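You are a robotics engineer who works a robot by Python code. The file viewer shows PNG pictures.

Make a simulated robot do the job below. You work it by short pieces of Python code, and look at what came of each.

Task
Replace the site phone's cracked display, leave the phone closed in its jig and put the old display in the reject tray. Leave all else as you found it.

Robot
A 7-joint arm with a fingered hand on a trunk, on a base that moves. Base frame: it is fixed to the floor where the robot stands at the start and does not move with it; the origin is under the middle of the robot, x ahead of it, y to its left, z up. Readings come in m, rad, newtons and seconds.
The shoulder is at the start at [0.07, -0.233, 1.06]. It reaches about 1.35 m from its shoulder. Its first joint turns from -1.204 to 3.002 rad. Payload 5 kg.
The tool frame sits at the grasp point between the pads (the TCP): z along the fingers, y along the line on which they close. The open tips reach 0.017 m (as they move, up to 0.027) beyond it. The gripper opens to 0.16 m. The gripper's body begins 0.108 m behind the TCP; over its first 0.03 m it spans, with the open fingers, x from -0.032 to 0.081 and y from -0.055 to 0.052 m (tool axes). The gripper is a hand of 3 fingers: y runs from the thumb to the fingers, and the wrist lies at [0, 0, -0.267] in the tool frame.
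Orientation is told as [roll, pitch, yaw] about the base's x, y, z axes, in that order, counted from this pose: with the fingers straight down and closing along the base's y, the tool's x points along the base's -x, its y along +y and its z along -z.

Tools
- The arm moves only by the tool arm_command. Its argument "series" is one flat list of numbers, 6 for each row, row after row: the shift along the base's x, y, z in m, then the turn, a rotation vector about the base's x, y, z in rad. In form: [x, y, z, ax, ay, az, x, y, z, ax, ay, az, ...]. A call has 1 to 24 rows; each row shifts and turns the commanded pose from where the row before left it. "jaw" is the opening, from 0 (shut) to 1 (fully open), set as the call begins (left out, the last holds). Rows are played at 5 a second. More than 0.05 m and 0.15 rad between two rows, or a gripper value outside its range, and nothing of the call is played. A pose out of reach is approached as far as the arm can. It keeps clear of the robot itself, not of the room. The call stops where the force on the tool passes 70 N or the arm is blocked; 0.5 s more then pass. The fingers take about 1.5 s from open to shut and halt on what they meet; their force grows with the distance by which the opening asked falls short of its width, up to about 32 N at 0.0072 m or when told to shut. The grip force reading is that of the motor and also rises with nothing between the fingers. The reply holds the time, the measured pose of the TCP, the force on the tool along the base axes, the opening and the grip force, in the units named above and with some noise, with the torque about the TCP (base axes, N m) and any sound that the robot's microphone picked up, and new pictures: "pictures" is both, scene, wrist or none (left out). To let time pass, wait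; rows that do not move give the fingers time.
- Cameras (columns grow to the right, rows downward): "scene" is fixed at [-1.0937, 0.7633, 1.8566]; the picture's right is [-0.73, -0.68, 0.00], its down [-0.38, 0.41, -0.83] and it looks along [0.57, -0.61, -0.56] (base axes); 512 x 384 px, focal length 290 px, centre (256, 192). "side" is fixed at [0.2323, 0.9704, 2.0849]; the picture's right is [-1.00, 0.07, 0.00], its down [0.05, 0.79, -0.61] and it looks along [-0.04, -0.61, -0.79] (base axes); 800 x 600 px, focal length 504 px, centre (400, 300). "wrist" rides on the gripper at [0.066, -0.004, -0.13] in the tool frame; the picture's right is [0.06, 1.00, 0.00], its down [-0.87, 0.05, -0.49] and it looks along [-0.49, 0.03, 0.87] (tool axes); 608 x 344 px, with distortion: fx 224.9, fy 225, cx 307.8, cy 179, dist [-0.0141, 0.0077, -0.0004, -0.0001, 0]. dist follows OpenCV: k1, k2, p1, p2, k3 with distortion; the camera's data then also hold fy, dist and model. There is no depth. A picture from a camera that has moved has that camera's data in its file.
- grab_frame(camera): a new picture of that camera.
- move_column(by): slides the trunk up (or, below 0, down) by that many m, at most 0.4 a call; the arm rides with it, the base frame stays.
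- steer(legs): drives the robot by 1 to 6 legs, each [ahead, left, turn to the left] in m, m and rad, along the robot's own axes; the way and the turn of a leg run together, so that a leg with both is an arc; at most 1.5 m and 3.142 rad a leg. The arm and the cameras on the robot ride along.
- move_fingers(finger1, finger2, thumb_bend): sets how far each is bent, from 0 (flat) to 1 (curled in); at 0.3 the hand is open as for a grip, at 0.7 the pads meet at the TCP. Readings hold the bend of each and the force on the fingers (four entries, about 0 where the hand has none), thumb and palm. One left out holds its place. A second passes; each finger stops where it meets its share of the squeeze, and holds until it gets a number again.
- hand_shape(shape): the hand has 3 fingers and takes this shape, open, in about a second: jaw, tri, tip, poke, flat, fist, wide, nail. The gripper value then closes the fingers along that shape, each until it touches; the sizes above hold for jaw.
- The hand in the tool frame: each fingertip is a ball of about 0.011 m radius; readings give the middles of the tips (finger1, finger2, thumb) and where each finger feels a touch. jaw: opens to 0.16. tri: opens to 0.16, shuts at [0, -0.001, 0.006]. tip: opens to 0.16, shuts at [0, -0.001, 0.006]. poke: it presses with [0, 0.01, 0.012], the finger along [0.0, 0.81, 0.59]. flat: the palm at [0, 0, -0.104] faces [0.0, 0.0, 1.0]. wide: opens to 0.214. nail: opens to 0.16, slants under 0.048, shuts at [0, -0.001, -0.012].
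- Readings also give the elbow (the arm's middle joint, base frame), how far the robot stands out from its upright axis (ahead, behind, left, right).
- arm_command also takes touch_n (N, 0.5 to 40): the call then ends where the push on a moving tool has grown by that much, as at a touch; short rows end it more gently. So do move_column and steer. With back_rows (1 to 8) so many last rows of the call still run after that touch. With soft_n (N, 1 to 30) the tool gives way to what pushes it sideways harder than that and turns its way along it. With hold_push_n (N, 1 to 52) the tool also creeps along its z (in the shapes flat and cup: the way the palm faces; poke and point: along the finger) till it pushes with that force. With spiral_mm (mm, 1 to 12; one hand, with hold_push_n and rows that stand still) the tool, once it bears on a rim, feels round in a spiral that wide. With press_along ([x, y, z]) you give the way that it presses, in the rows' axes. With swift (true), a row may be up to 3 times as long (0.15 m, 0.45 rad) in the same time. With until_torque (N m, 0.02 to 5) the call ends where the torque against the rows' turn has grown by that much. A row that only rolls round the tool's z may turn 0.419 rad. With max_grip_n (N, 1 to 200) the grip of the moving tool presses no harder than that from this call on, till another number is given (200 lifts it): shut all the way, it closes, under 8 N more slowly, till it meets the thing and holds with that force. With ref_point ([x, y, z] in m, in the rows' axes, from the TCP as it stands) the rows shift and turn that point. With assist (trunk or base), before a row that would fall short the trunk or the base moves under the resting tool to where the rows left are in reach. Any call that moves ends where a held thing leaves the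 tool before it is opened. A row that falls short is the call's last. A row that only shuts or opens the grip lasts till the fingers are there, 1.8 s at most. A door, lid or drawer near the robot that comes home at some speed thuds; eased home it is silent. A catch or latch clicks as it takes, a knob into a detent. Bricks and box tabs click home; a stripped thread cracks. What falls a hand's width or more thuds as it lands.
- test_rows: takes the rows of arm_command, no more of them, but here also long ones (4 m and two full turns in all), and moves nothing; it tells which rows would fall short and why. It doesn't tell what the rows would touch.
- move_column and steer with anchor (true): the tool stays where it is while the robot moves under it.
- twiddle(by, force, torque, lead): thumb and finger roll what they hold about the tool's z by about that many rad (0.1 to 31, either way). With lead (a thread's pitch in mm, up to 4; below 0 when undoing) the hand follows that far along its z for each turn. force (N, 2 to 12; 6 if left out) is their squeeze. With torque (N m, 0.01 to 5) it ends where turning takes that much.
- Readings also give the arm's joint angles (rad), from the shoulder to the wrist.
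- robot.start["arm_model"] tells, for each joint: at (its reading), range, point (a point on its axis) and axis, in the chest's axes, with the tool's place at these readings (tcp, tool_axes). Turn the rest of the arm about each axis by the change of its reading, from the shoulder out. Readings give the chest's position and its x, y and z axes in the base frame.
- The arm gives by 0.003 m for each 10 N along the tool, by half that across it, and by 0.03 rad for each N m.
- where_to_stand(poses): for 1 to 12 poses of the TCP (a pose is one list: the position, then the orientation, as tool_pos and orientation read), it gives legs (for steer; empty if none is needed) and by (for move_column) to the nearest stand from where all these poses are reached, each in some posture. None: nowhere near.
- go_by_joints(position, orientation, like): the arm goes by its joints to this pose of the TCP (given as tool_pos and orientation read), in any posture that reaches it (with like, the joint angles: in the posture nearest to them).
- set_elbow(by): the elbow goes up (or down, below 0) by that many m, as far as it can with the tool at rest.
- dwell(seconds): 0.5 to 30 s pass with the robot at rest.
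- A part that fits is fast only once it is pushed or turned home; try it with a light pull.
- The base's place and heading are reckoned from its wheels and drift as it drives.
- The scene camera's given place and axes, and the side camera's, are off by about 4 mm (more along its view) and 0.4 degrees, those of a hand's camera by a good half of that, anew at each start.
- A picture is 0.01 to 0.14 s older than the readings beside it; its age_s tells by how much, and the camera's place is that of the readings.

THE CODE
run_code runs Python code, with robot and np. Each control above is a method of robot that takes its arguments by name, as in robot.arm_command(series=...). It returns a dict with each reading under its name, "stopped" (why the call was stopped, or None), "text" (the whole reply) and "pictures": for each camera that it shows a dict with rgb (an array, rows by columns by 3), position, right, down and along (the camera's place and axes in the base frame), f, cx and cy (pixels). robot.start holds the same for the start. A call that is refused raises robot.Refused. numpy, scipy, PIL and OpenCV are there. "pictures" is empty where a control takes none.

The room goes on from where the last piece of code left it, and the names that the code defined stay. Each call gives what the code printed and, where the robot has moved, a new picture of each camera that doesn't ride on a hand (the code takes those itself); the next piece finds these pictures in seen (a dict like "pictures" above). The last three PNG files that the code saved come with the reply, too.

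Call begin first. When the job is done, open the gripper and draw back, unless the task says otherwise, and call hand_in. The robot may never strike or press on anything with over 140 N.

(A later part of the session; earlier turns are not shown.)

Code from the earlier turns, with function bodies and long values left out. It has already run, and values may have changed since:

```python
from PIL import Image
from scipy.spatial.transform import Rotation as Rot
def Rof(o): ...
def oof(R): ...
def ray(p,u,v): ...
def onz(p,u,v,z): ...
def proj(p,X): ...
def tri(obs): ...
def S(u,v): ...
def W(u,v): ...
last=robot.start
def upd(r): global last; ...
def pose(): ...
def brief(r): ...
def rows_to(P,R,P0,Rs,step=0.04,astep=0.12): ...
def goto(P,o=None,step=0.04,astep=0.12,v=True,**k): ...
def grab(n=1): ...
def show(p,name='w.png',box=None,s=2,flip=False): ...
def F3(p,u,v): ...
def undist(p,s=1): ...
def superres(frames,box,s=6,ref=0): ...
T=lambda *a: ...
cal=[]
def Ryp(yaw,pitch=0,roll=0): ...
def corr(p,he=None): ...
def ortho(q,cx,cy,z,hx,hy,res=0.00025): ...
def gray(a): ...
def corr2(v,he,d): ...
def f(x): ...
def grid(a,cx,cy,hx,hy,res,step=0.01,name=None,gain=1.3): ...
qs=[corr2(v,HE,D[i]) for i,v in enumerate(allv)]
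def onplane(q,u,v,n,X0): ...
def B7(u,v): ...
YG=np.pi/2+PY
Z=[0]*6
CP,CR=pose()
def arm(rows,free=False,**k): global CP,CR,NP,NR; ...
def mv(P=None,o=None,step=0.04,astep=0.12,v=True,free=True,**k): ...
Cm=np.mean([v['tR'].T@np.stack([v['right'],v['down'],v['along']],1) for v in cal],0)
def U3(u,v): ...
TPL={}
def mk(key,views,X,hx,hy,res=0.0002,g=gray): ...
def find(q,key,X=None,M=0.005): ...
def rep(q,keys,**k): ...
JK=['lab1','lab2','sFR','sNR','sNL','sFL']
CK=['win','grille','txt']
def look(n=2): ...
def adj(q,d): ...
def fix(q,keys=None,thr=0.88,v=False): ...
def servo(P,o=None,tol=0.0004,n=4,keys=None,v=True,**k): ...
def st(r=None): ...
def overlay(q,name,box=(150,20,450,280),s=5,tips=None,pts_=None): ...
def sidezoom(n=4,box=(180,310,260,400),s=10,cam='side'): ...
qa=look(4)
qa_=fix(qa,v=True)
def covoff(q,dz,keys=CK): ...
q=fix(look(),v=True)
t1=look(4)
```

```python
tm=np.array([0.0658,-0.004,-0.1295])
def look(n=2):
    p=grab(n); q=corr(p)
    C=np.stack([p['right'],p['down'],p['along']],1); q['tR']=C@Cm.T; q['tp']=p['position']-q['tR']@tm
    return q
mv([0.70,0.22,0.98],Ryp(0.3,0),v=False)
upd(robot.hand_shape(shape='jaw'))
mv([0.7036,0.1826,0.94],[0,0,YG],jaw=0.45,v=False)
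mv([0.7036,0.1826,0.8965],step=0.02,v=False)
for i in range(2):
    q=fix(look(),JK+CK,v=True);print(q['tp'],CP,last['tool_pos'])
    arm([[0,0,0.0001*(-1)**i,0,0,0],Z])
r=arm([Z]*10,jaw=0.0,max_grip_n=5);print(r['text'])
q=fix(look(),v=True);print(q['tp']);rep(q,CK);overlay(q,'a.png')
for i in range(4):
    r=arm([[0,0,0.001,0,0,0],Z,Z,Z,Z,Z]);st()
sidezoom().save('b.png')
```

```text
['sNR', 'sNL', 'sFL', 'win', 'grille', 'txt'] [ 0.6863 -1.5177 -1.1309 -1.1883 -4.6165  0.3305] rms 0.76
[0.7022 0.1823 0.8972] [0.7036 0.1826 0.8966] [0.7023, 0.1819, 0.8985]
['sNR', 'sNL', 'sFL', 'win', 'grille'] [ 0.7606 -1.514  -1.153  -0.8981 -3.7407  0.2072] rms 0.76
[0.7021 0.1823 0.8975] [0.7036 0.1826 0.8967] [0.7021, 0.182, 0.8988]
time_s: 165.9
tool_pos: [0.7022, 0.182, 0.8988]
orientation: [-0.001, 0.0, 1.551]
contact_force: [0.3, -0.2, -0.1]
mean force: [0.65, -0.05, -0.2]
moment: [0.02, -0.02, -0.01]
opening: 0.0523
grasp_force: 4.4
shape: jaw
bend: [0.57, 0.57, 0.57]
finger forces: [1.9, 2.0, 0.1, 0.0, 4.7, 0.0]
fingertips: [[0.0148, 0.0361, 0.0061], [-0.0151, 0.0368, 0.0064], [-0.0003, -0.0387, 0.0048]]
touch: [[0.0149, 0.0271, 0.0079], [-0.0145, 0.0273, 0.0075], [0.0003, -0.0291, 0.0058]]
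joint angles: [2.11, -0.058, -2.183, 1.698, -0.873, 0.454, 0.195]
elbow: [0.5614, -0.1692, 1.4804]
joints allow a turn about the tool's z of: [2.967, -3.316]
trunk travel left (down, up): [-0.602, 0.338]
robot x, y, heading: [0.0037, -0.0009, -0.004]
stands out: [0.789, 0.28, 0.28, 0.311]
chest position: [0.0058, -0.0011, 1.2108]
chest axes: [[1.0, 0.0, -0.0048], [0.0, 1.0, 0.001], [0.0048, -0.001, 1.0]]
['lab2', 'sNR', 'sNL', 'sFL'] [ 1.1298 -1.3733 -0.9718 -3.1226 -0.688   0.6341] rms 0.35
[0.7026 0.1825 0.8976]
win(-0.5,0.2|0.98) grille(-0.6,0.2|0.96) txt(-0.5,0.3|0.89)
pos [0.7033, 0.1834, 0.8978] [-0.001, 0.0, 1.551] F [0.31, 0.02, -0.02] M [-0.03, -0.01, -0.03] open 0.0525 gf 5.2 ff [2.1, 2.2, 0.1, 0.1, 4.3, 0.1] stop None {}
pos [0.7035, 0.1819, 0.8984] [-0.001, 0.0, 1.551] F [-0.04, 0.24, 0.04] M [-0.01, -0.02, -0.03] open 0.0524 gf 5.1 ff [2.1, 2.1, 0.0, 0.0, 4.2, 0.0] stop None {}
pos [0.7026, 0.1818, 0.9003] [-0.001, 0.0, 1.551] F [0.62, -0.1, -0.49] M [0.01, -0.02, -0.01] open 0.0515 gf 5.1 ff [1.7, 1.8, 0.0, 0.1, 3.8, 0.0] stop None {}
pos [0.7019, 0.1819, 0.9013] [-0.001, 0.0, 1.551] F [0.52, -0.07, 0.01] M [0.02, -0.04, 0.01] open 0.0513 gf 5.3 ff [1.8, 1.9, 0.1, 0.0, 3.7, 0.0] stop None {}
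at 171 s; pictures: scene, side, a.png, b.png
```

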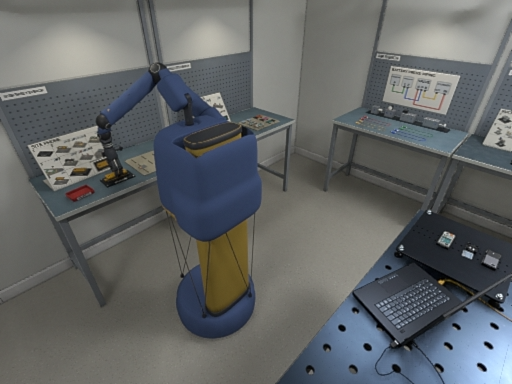

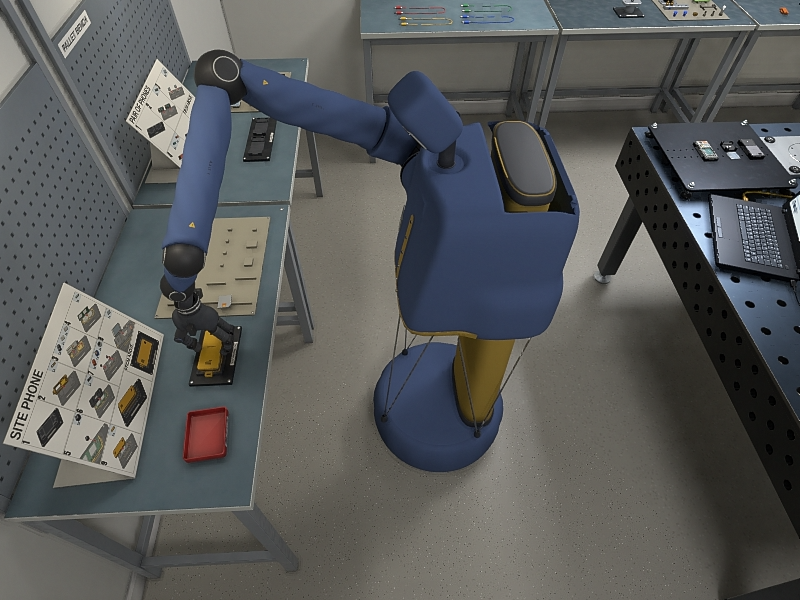

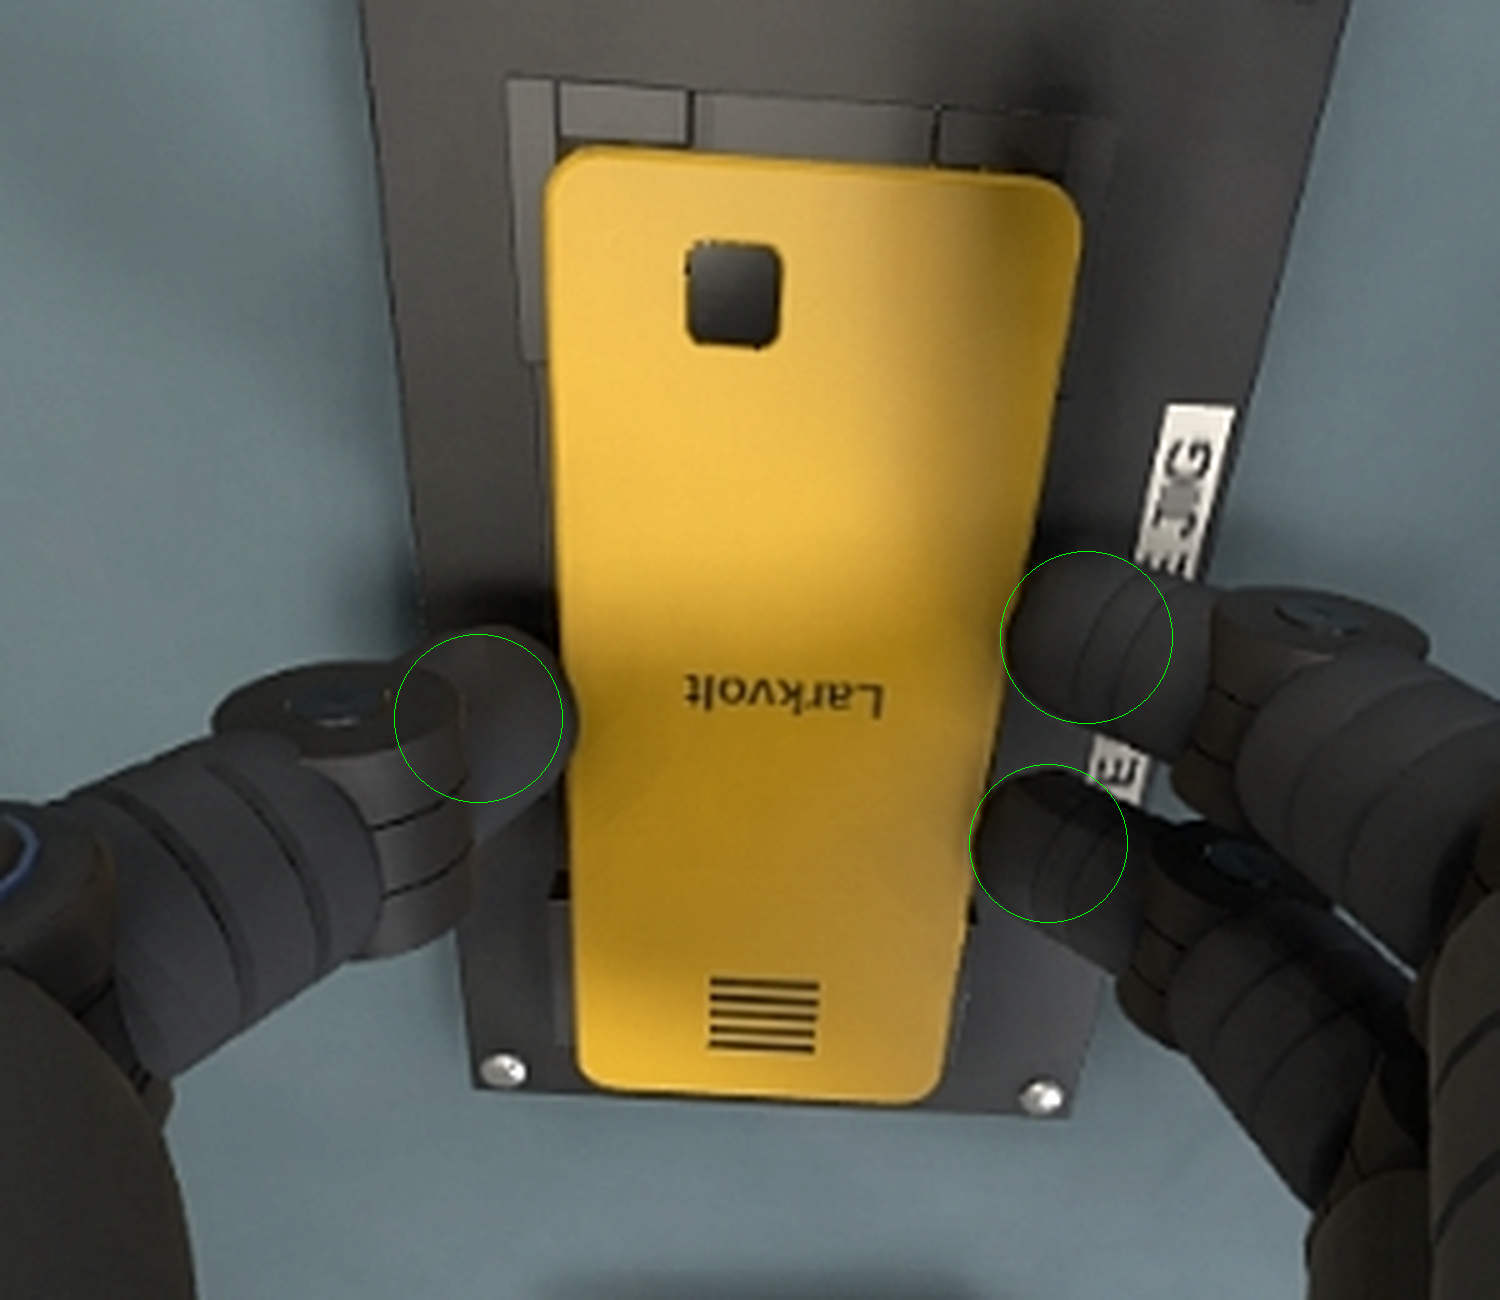

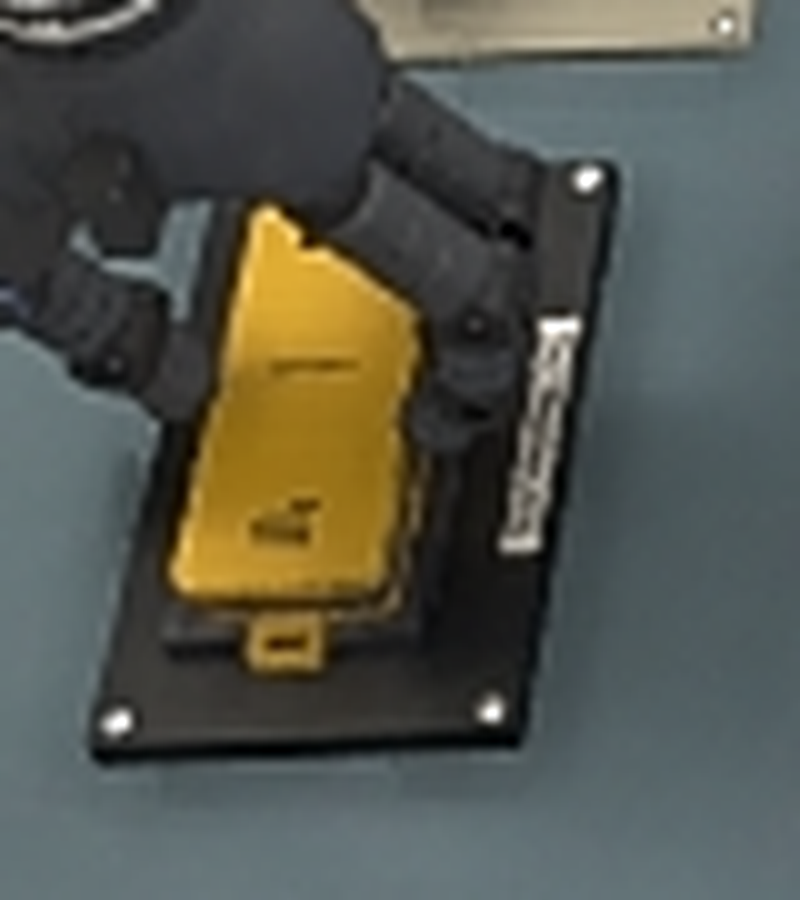

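```python
print(last['fingertips'],last.get('touch'))
q=fix(look(),v=True);print(q['tp']);rep(q,CK)
mv(CP+[0,0,-0.003],free=False,v=False)
arm([Z]*3,jaw=0.42)
mv([0.7040,0.1826,0.8945],free=False,v=False)
q=fix(look(),JK+CK,v=True);print(q['tp'],CP,last['tool_pos'])
r=arm([Z]*10,jaw=0.0,max_grip_n=5);st();print(last['fingertips'],last.get('touch'))
for i in range(5):
    r=arm([[0,0,0.001,0,0,0],Z,Z,Z,Z,Z]);st()
print(last['fingertips'],last.get('touch'))
sidezoom().save('b.png')
```

```text
[[0.0152, 0.0346, 0.0062], [-0.0149, 0.0352, 0.0062], [0.0005, -0.0378, 0.0054]] [[0.0144, 0.0259, 0.0093], [-0.0149, 0.026, 0.0085], [-0.0007, -0.0287, 0.0099]]
['lab2', 'sNR', 'sNL', 'sFL'] [ 0.5048  0.0147 -0.3736 -1.1581 -0.3406  0.2975] rms 0.31
[0.7027 0.182  0.9008]
win(0.1,-0.1|0.96) grille(0.0,0.4|0.95) txt(0.0,0.1|0.88)
['sNR', 'sNL', 'sFL', 'win', 'grille', 'txt'] [ 1.1593 -0.0497  0.2106 -4.8018  2.9454  1.5869] rms 0.54
[0.7034 0.1825 0.8952] [0.704  0.1826 0.8945] [0.7042, 0.1821, 0.8949]
pos [0.7041, 0.1822, 0.8949] [-0.001, 0.0, 1.551] F [0.28, 0.08, 0.03] M [-0.03, -0.01, -0.01] open 0.0522 gf 5.0 ff [1.9, 2.4, 0.0, 0.0, 4.7, 0.1] stop None {}
[[0.015, 0.0352, 0.006], [-0.0146, 0.0358, 0.0057], [0.0003, -0.0375, 0.0046]] [[0.0148, 0.026, 0.0064], [-0.0146, 0.0271, 0.0053], [0.0, -0.0289, 0.0055]]
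pos [0.7044, 0.1821, 0.8954] [0.001, 0.0, 1.551] F [0.02, -0.08, -0.99] M [0.0, -0.03, -0.02] open 0.0522 gf 5.2 ff [2.1, 2.4, 0.1, 0.0, 4.4, 0.0] stop None {}
pos [0.7028, 0.1816, 0.8973] [-0.001, 0.0, 1.551] F [0.75, 0.23, -1.31] M [-0.01, -0.07, 0.01] open 0.0522 gf 4.9 ff [1.8, 2.0, 0.0, 0.0, 5.0, 0.0] stop None {}
pos [0.7031, 0.1815, 0.8977] [0.001, 0.0, 1.551] F [-0.04, 0.3, -1.13] M [-0.01, 0.01, 0.01] open 0.0522 gf 4.6 ff [2.0, 2.4, 0.0, 0.0, 4.4, 0.0] stop None {}
pos [0.7035, 0.1824, 0.8988] [-0.001, 0.0, 1.551] F [1.02, 0.14, -1.54] M [-0.01, -0.02, 0.0] open 0.0522 gf 4.4 ff [1.6, 2.1, 0.1, 0.0, 4.9, 0.1] stop None {}
pos [0.7038, 0.1823, 0.8992] [0.001, 0.0, 1.551] F [-0.2, -0.03, -1.45] M [0.0, 0.0, 0.0] open 0.0522 gf 5.3 ff [2.1, 2.4, 0.1, 0.0, 4.4, 0.0] stop None {}
[[0.015, 0.0352, 0.006], [-0.0146, 0.0358, 0.0057], [0.0004, -0.0381, 0.0047]] [[0.0152, 0.0272, 0.0054], [-0.0156, 0.0276, 0.0062], [-0.0007, -0.0294, 0.0061]]
at 183 s; pictures: scene, side, b.png
```

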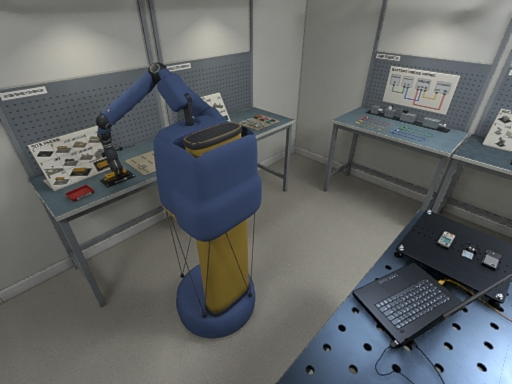

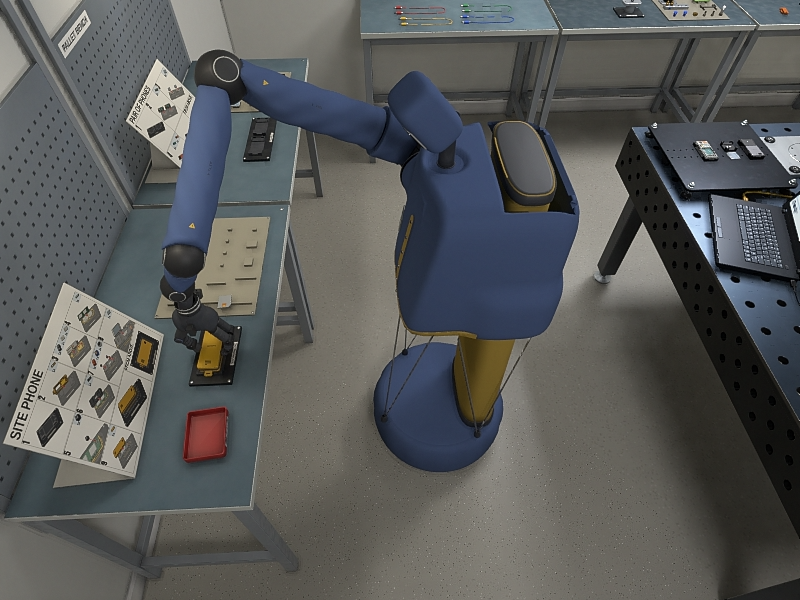

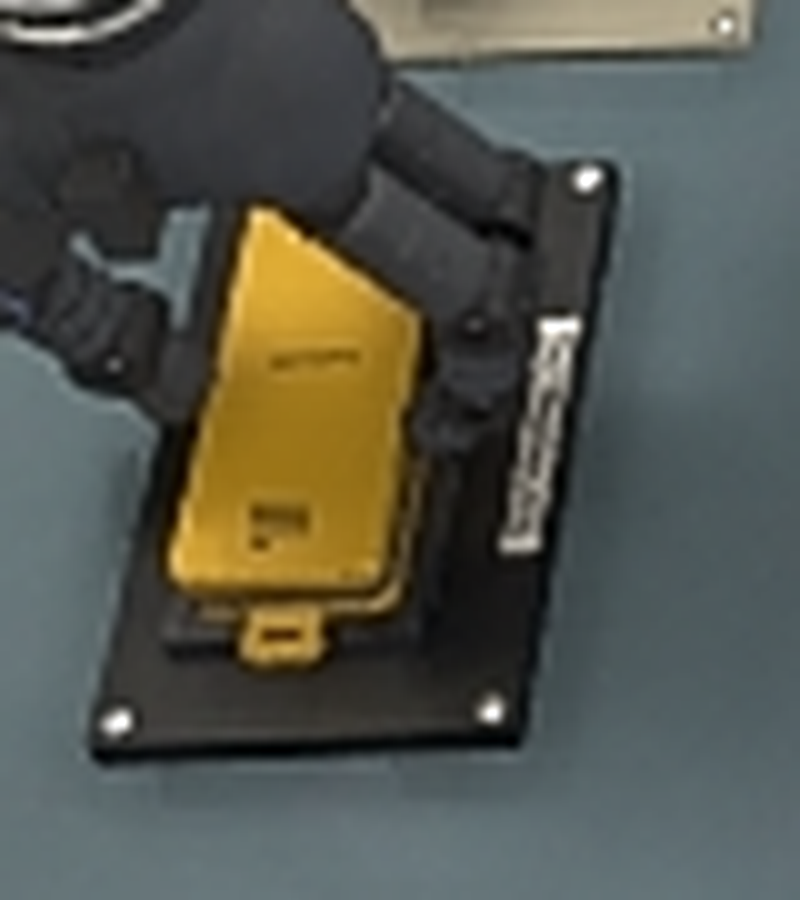

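```python
mv([0.7040,0.1826,0.8943],free=False,step=0.002);
r=arm([Z]*4,jaw=0.0,max_grip_n=30);st();print(last['fingertips'],last.get('touch'))
for i in range(6):
    r=arm([[0,0,0,0,0,0.008],Z,Z,Z]);st()
    if abs(r['moment'][2])>0.5: break
print(r['text'])
```

```text
t 184.4 pos [0.7025, 0.1826, 0.8959] ori [0.001, 0.0, 1.549] F [-0.3, 1.0, 2.0] M [-0.01, 0.06, 0.01] open 0.0523 gf 5.0 stop None
pos [0.7026, 0.1827, 0.8955] [0.001, 0.0, 1.549] F [1.43, 0.98, 2.21] M [-0.01, 0.03, -0.03] open 0.0511 gf 30.2 ff [13.5, 13.4, 0.1, 0.0, 30.0, 0.1] stop None {}
[[0.0156, 0.0351, 0.0055], [-0.0152, 0.0347, 0.0063], [0.0008, -0.0366, 0.0036]] [[0.0152, 0.0276, 0.0061], [-0.0156, 0.0283, 0.006], [0.0005, -0.0281, 0.0033]]
pos [0.7027, 0.1826, 0.8954] [0.001, 0.001, 1.556] F [2.25, 2.34, 3.12] M [0.0, 0.0, -0.09] open 0.0511 gf 30.0 ff [14.1, 13.5, 0.0, 0.1, 29.8, 0.1] stop None {}
pos [0.7035, 0.1824, 0.8943] [0.002, 0.001, 1.564] F [1.4, -0.5, 1.58] M [0.03, -0.03, -0.1] open 0.0511 gf 30.3 ff [13.9, 14.0, 0.0, 0.0, 29.6, 0.0] stop None {}
pos [0.7036, 0.1819, 0.8944] [-0.002, -0.005, 1.568] F [2.68, 1.16, -1.15] M [0.01, -0.04, -0.16] open 0.0511 gf 30.2 ff [13.9, 13.3, 0.0, 0.0, 29.9, 0.1] stop None {}
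pos [0.7038, 0.1822, 0.8944] [-0.005, -0.001, 1.58] F [2.43, -0.67, 0.14] M [0.0, -0.04, -0.27] open 0.0511 gf 30.0 ff [14.1, 13.4, 0.0, 0.1, 30.1, 0.0] stop None {}
pos [0.7038, 0.182, 0.8944] [-0.004, -0.001, 1.586] F [2.3, 1.09, -0.16] M [0.03, -0.03, -0.32] open 0.0511 gf 30.1 ff [14.5, 13.4, 0.1, 0.0, 30.1, 0.1] stop None {}
pos [0.7037, 0.1821, 0.8947] [-0.004, -0.001, 1.586] F [3.58, 1.0, -1.65] M [0.04, -0.09, -0.34] open 0.0511 gf 29.3 ff [14.0, 13.3, 0.1, 0.0, 30.7, 0.0] stop None {}
time_s: 190.7
tool_pos: [0.7037, 0.1821, 0.8947]
orientation: [-0.004, -0.001, 1.586]
contact_force: [3.2, 1.5, -2.5]
mean force: [3.58, 1.0, -1.65]
moment: [0.04, -0.09, -0.34]
opening: 0.0511
grasp_force: 29.3
shape: jaw
bend: [0.58, 0.58, 0.57]
finger forces: [14.0, 13.3, 0.1, 0.0, 30.7, 0.0]
fingertips: [[0.0146, 0.0359, 0.0061], [-0.0152, 0.0347, 0.0063], [0.0008, -0.0366, 0.0036]]
touch: [[0.015, 0.0279, 0.0061], [-0.0154, 0.027, 0.0057], [0.0006, -0.0282, 0.0045]]
joint angles: [2.114, -0.059, -2.192, 1.702, -0.859, 0.449, 0.169]
elbow: [0.5568, -0.1699, 1.4838]
joints allow a turn about the tool's z of: [2.967, -3.316]
trunk travel left (down, up): [-0.602, 0.338]
robot x, y, heading: [0.0037, -0.0009, -0.004]
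stands out: [0.79, 0.28, 0.28, 0.31]
chest position: [0.0067, -0.0009, 1.2119]
chest axes: [[1.0, 0.0, -0.0052], [0.0, 1.0, 0.0008], [0.0052, -0.0008, 1.0]]
at 191 s; pictures: scene, side
```

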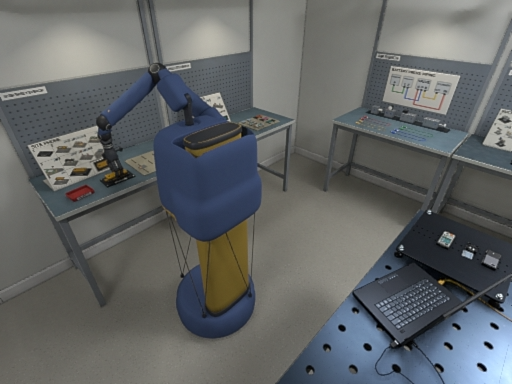

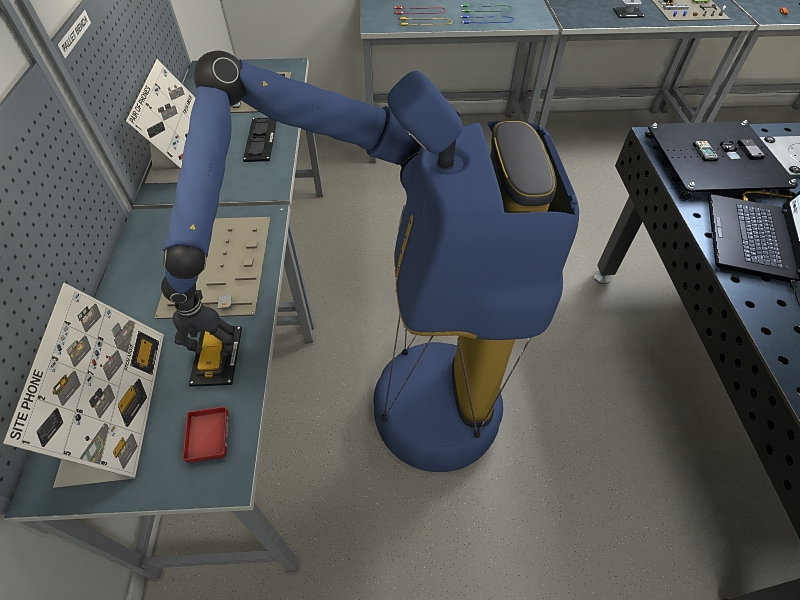

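```python
for i in range(5):
    r=arm([[0,0,0,0,0,0.008],Z,Z,Z]);st()
    if abs(r['moment'][2])>0.55: break
for i in range(6):
    r=arm([[0,0,0.0006,0,0,0],Z,Z,Z]);st()
print(r['text'])
q=fix(look(),v=True);print(q['tp']);overlay(q,'a.png');sidezoom().save('b.png')
```

```text
pos [0.7036, 0.1821, 0.8946] [-0.005, 0.0, 1.595] F [4.18, 0.88, -0.9] M [0.06, -0.08, -0.51] open 0.0511 gf 30.5 ff [14.1, 13.1, 0.0, 0.1, 31.3, 0.0] stop None {}
pos [0.7036, 0.1821, 0.8945] [-0.005, -0.001, 1.603] F [4.1, 0.7, -0.76] M [0.08, -0.05, -0.62] open 0.0511 gf 30.5 ff [14.5, 13.3, 0.1, 0.0, 31.9, 0.0] stop None {}
pos [0.7036, 0.1821, 0.8947] [-0.005, -0.001, 1.603] F [4.63, 0.53, -2.21] M [-0.02, -0.13, -0.63] open 0.0511 gf 29.8 ff [14.3, 13.2, 0.0, 0.0, 31.7, 0.1] stop None {}
pos [0.7036, 0.1821, 0.8947] [-0.005, -0.001, 1.603] F [4.07, 0.46, -1.91] M [0.02, -0.08, -0.59] open 0.0511 gf 30.0 ff [14.4, 13.2, 0.0, 0.0, 31.7, 0.0] stop None {}
pos [0.7034, 0.1832, 0.895] [-0.002, -0.002, 1.605] F [0.86, 0.54, -4.44] M [0.05, 0.0, -0.62] open 0.0511 gf 30.0 ff [14.7, 13.9, 0.0, 0.1, 29.2, 0.0] stop None {}
pos [0.7038, 0.1826, 0.896] [-0.004, -0.002, 1.605] F [2.89, 1.17, -4.07] M [0.02, -0.06, -0.62] open 0.0511 gf 30.0 ff [14.4, 13.4, 0.0, 0.0, 30.1, 0.0] stop None {}
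pos [0.7035, 0.1826, 0.8972] [-0.006, -0.002, 1.603] F [3.34, 0.77, -3.9] M [0.0, -0.13, -0.51] open 0.0508 gf 30.0 ff [14.2, 13.0, 0.1, 0.0, 30.6, 0.1] stop None {}
pos [0.7044, 0.1805, 0.8989] [-0.006, -0.002, 1.611] F [3.38, 0.69, -2.62] M [-0.01, -0.15, -0.27] open 0.0507 gf 29.6 ff [13.3, 12.7, 0.0, 0.0, 30.8, 0.1] stop None {}
time_s: 198.0
tool_pos: [0.7044, 0.1805, 0.8989]
orientation: [-0.006, -0.002, 1.611]
contact_force: [4.4, -0.1, -1.4]
mean force: [3.38, 0.69, -2.62]
moment: [-0.01, -0.15, -0.27]
opening: 0.0507
grasp_force: 29.6
shape: jaw
bend: [0.58, 0.58, 0.57]
finger forces: [13.3, 12.7, 0.0, 0.0, 30.8, 0.1]
fingertips: [[0.0151, 0.0347, 0.0066], [-0.0152, 0.0347, 0.0063], [0.0008, -0.0366, 0.0036]]
touch: [[0.0145, 0.0276, 0.007], [-0.0147, 0.0272, 0.0063], [0.0004, -0.0285, 0.0048]]
joint angles: [2.121, -0.059, -2.194, 1.702, -0.857, 0.452, 0.145]
elbow: [0.5597, -0.1701, 1.4872]
joints allow a turn about the tool's z of: [2.967, -3.316]
trunk travel left (down, up): [-0.602, 0.338]
robot x, y, heading: [0.0037, -0.0009, -0.004]
stands out: [0.791, 0.28, 0.28, 0.31]
chest position: [0.0068, -0.001, 1.212]
chest axes: [[1.0, 0.0, -0.0053], [0.0, 1.0, 0.0009], [0.0053, -0.0009, 1.0]]
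['sNR', 'sNL', 'sFL'] [ 0.5028 -0.6399  0.3026 -0.9827 -0.0557 -1.7785] rms 0.22
[0.7043 0.1821 0.8983]
at 198 s; pictures: scene, side, a.png, b.png
```

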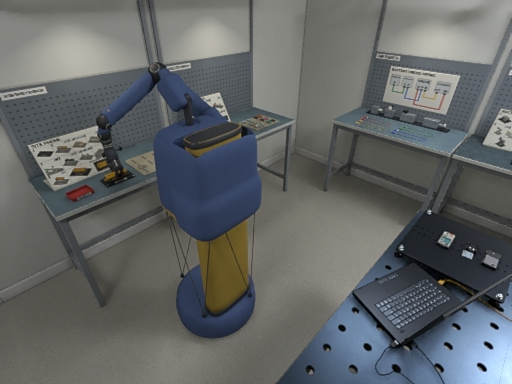

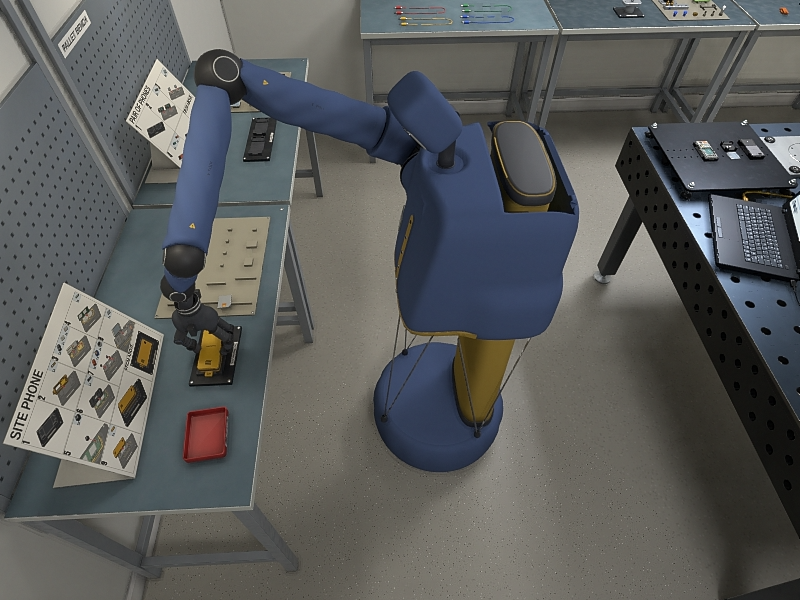

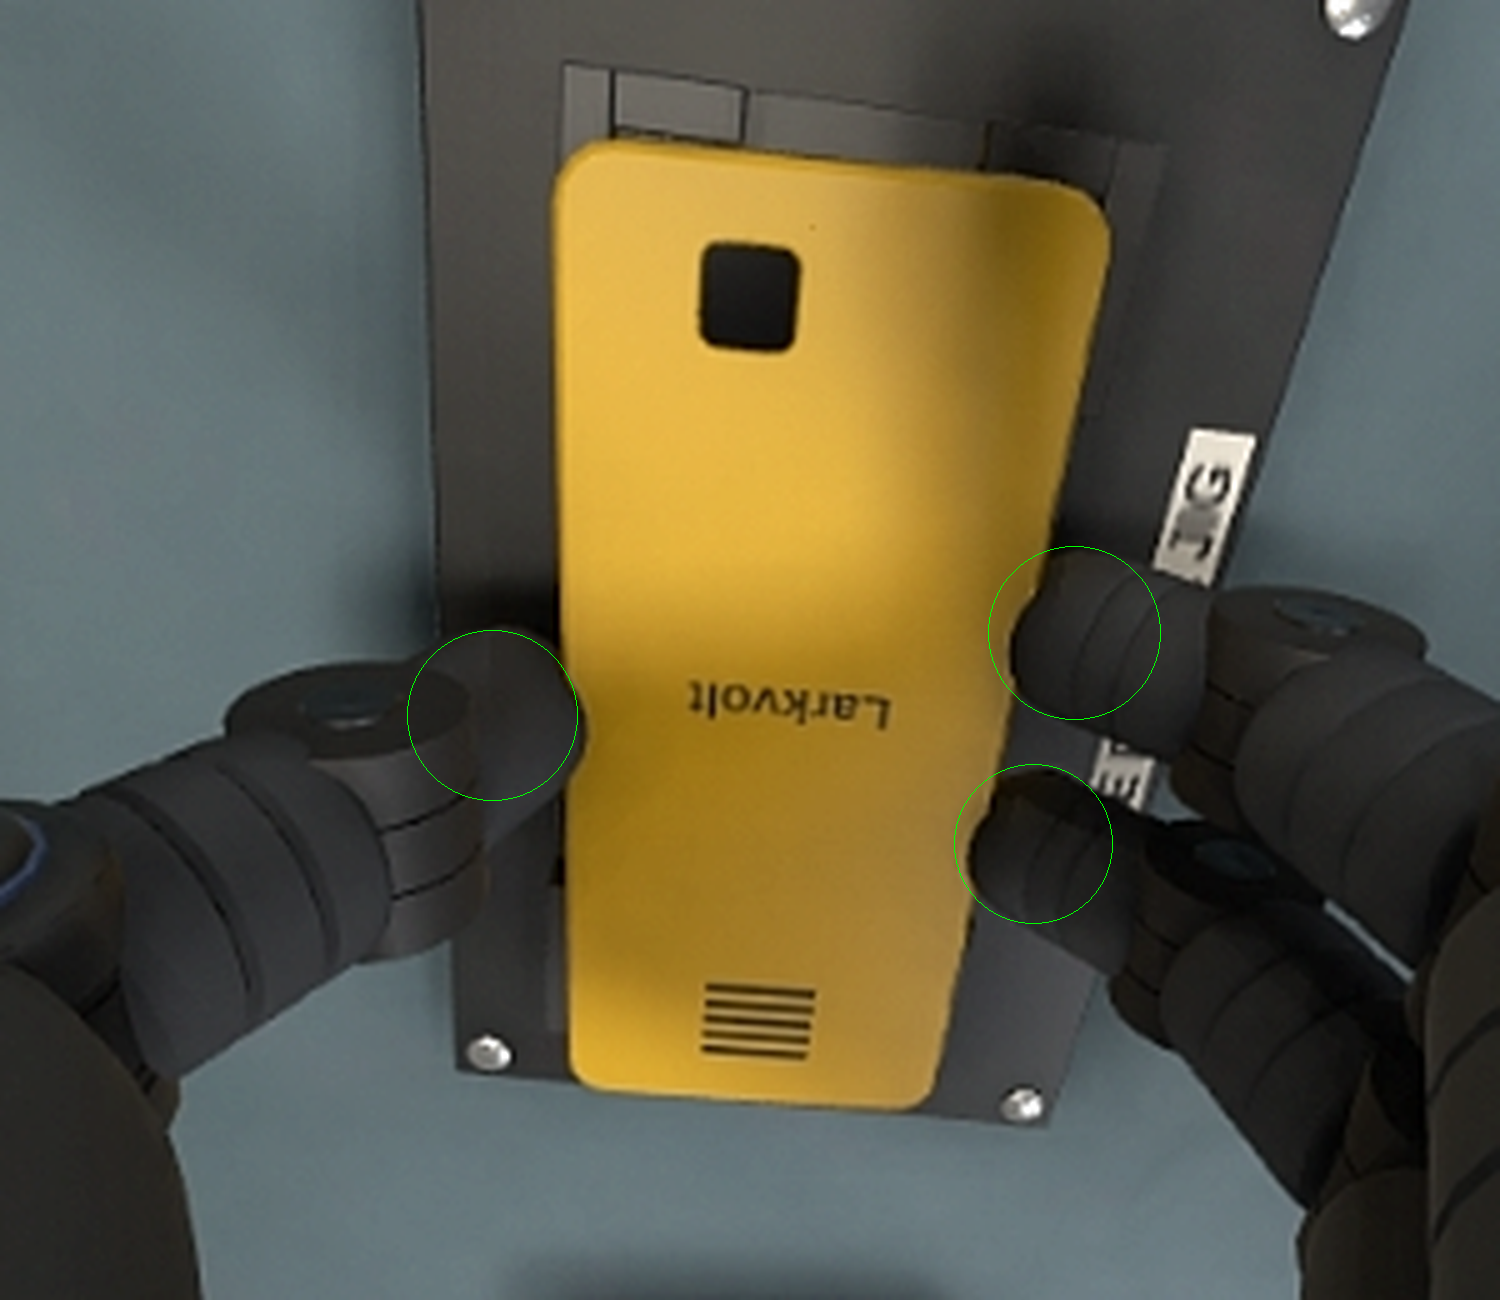

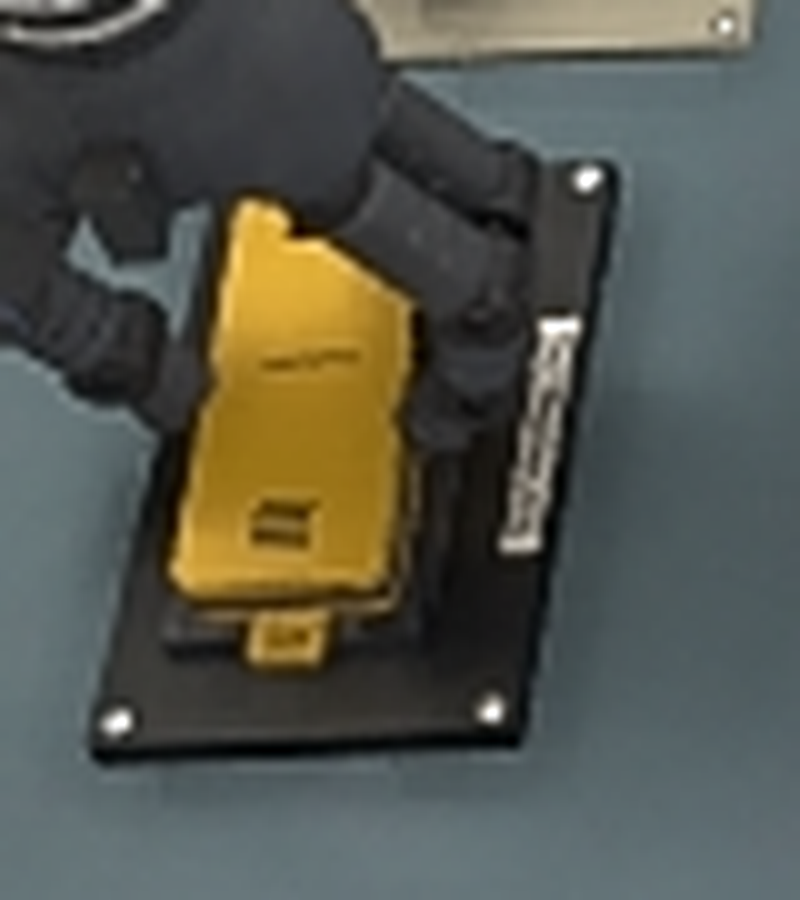

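```python
mv([0.7040,0.1826,0.8975],[0,0,YG],free=False,astep=0.02,step=0.002);st()
mv([0.7040,0.1826,0.8943],free=False,step=0.001);st()
arm([Z]*3,jaw=0.45)
mv([0.7040,0.1826,0.95],step=0.02,v=False)
q=fix(look(),v=True);rep(q,CK)
ims=[]
for b in (0.62,0.66,0.70,0.74,0.78,0.82,0.9):
    r=upd(robot.move_fingers(finger1=0.57,finger2=b,thumb_bend=0.57));print(b,r['bend'],r['fingertips'])
    if b in(0.66,0.74,0.82,0.9): ims.append(grab()['rgb'][60:300,150:460])
Image.fromarray(np.clip(np.vstack([np.hstack(ims[:2]),np.hstack(ims[2:])])*1.5,0,255).astype(np.uint8)).resize((1860,1440),Image.LANCZOS).save('a.png')
t1_=fix(t1,v=True)
def B8(u,v): return (400-u/8-.5,200-v/8-.5)
for z in(0.873,0.875,0.877):
    print(z,onz(t1_,*B8(692,975),z),onz(t1_,*B8(705,806),z),onz(t1_,*B8(770,1035),z))
print(tri([(t1_,*B8(760,890)),(qs[13],*U3(700,566))]))
ims=[np.array(grid(ortho(q_,0.705,0.25,0.875,0.04,0.025,0.0001),0.705,0.25,0.04,0.025,0.0001,step=0.005,gain=1.7)) for q_ in(t1_,qs[13],qs[3])]
Image.fromarray(np.hstack(ims)).save('b.png')
```

```text
t 199.2 pos [0.7033, 0.1833, 0.8981] ori [-0.005, -0.001, 1.554] F [0.3, -0.2, -1.2] M [0.0, 0.02, 0.01] open 0.0503 gf 29.9 stop None
pos [0.7033, 0.1833, 0.8981] [-0.005, -0.001, 1.554] F [0.3, -0.2, -1.2] M [0.0, 0.02, 0.01] open 0.0503 gf 29.9 ff [13.6, 14.7, 0.1, 0.1, 28.3, 0.0] stop None {}
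t 200.3 pos [0.7036, 0.1827, 0.8961] ori [-0.005, 0.001, 1.556] F [1.2, 1.6, 1.6] M [0.0, -0.06, 0.01] open 0.0503 gf 29.7 stop None
pos [0.7036, 0.1827, 0.8961] [-0.005, 0.001, 1.556] F [1.2, 1.6, 1.6] M [0.0, -0.06, 0.01] open 0.0503 gf 29.7 ff [13.9, 14.6, 0.1, 0.1, 28.9, 0.0] stop None {}
['lab1', 'lab2', 'sFR', 'sNR', 'sNL', 'sFL'] [ 1.465   0.7866 -0.387   1.5634 -2.1288 -0.4703] rms 0.33
win(-0.7,-0.1|0.98) grille(-0.3,-0.0|0.96) txt(-0.4,-0.0|0.83)
0.62 [0.56, 0.62, 0.56] [[0.0146, 0.0386, 0.006], [-0.0152, 0.0274, 0.0071], [0.0, -0.0407, 0.006]]
0.66 [0.56, 0.66, 0.56] [[0.0146, 0.0386, 0.006], [-0.015, 0.0184, 0.0066], [0.0, -0.0407, 0.006]]
0.7 [0.56, 0.7, 0.56] [[0.0146, 0.0386, 0.006], [-0.0151, 0.0111, 0.0053], [0.0, -0.0407, 0.006]]
0.74 [0.56, 0.74, 0.56] [[0.0146, 0.0386, 0.006], [-0.015, 0.0018, 0.0008], [0.0, -0.0407, 0.006]]
0.78 [0.56, 0.78, 0.56] [[0.0146, 0.0386, 0.006], [-0.0148, -0.005, -0.0071], [0.0, -0.0407, 0.006]]
0.82 [0.56, 0.82, 0.56] [[0.0146, 0.0386, 0.006], [-0.0152, -0.0114, -0.0139], [0.0001, -0.0402, 0.0038]]
0.9 [0.56, 0.9, 0.4] [[0.0146, 0.0386, 0.006], [-0.0149, -0.0203, -0.0314], [0.0001, -0.0348, 0.002]]
no jig marks
0.873 [0.6966 0.2622 0.873 ] [0.7162 0.2623 0.873 ] [0.691  0.2552 0.873 ]
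0.875 [0.6949 0.2622 0.875 ] [0.7142 0.2623 0.875 ] [0.6895 0.2552 0.875 ]
0.877 [0.6932 0.2621 0.877 ] [0.7123 0.2622 0.877 ] [0.6879 0.2553 0.877 ]
(array([0.7044, 0.2562, 0.8748]), [0.0005, 0.0005])
at 210 s; pictures: scene, side, a.png, b.png
```

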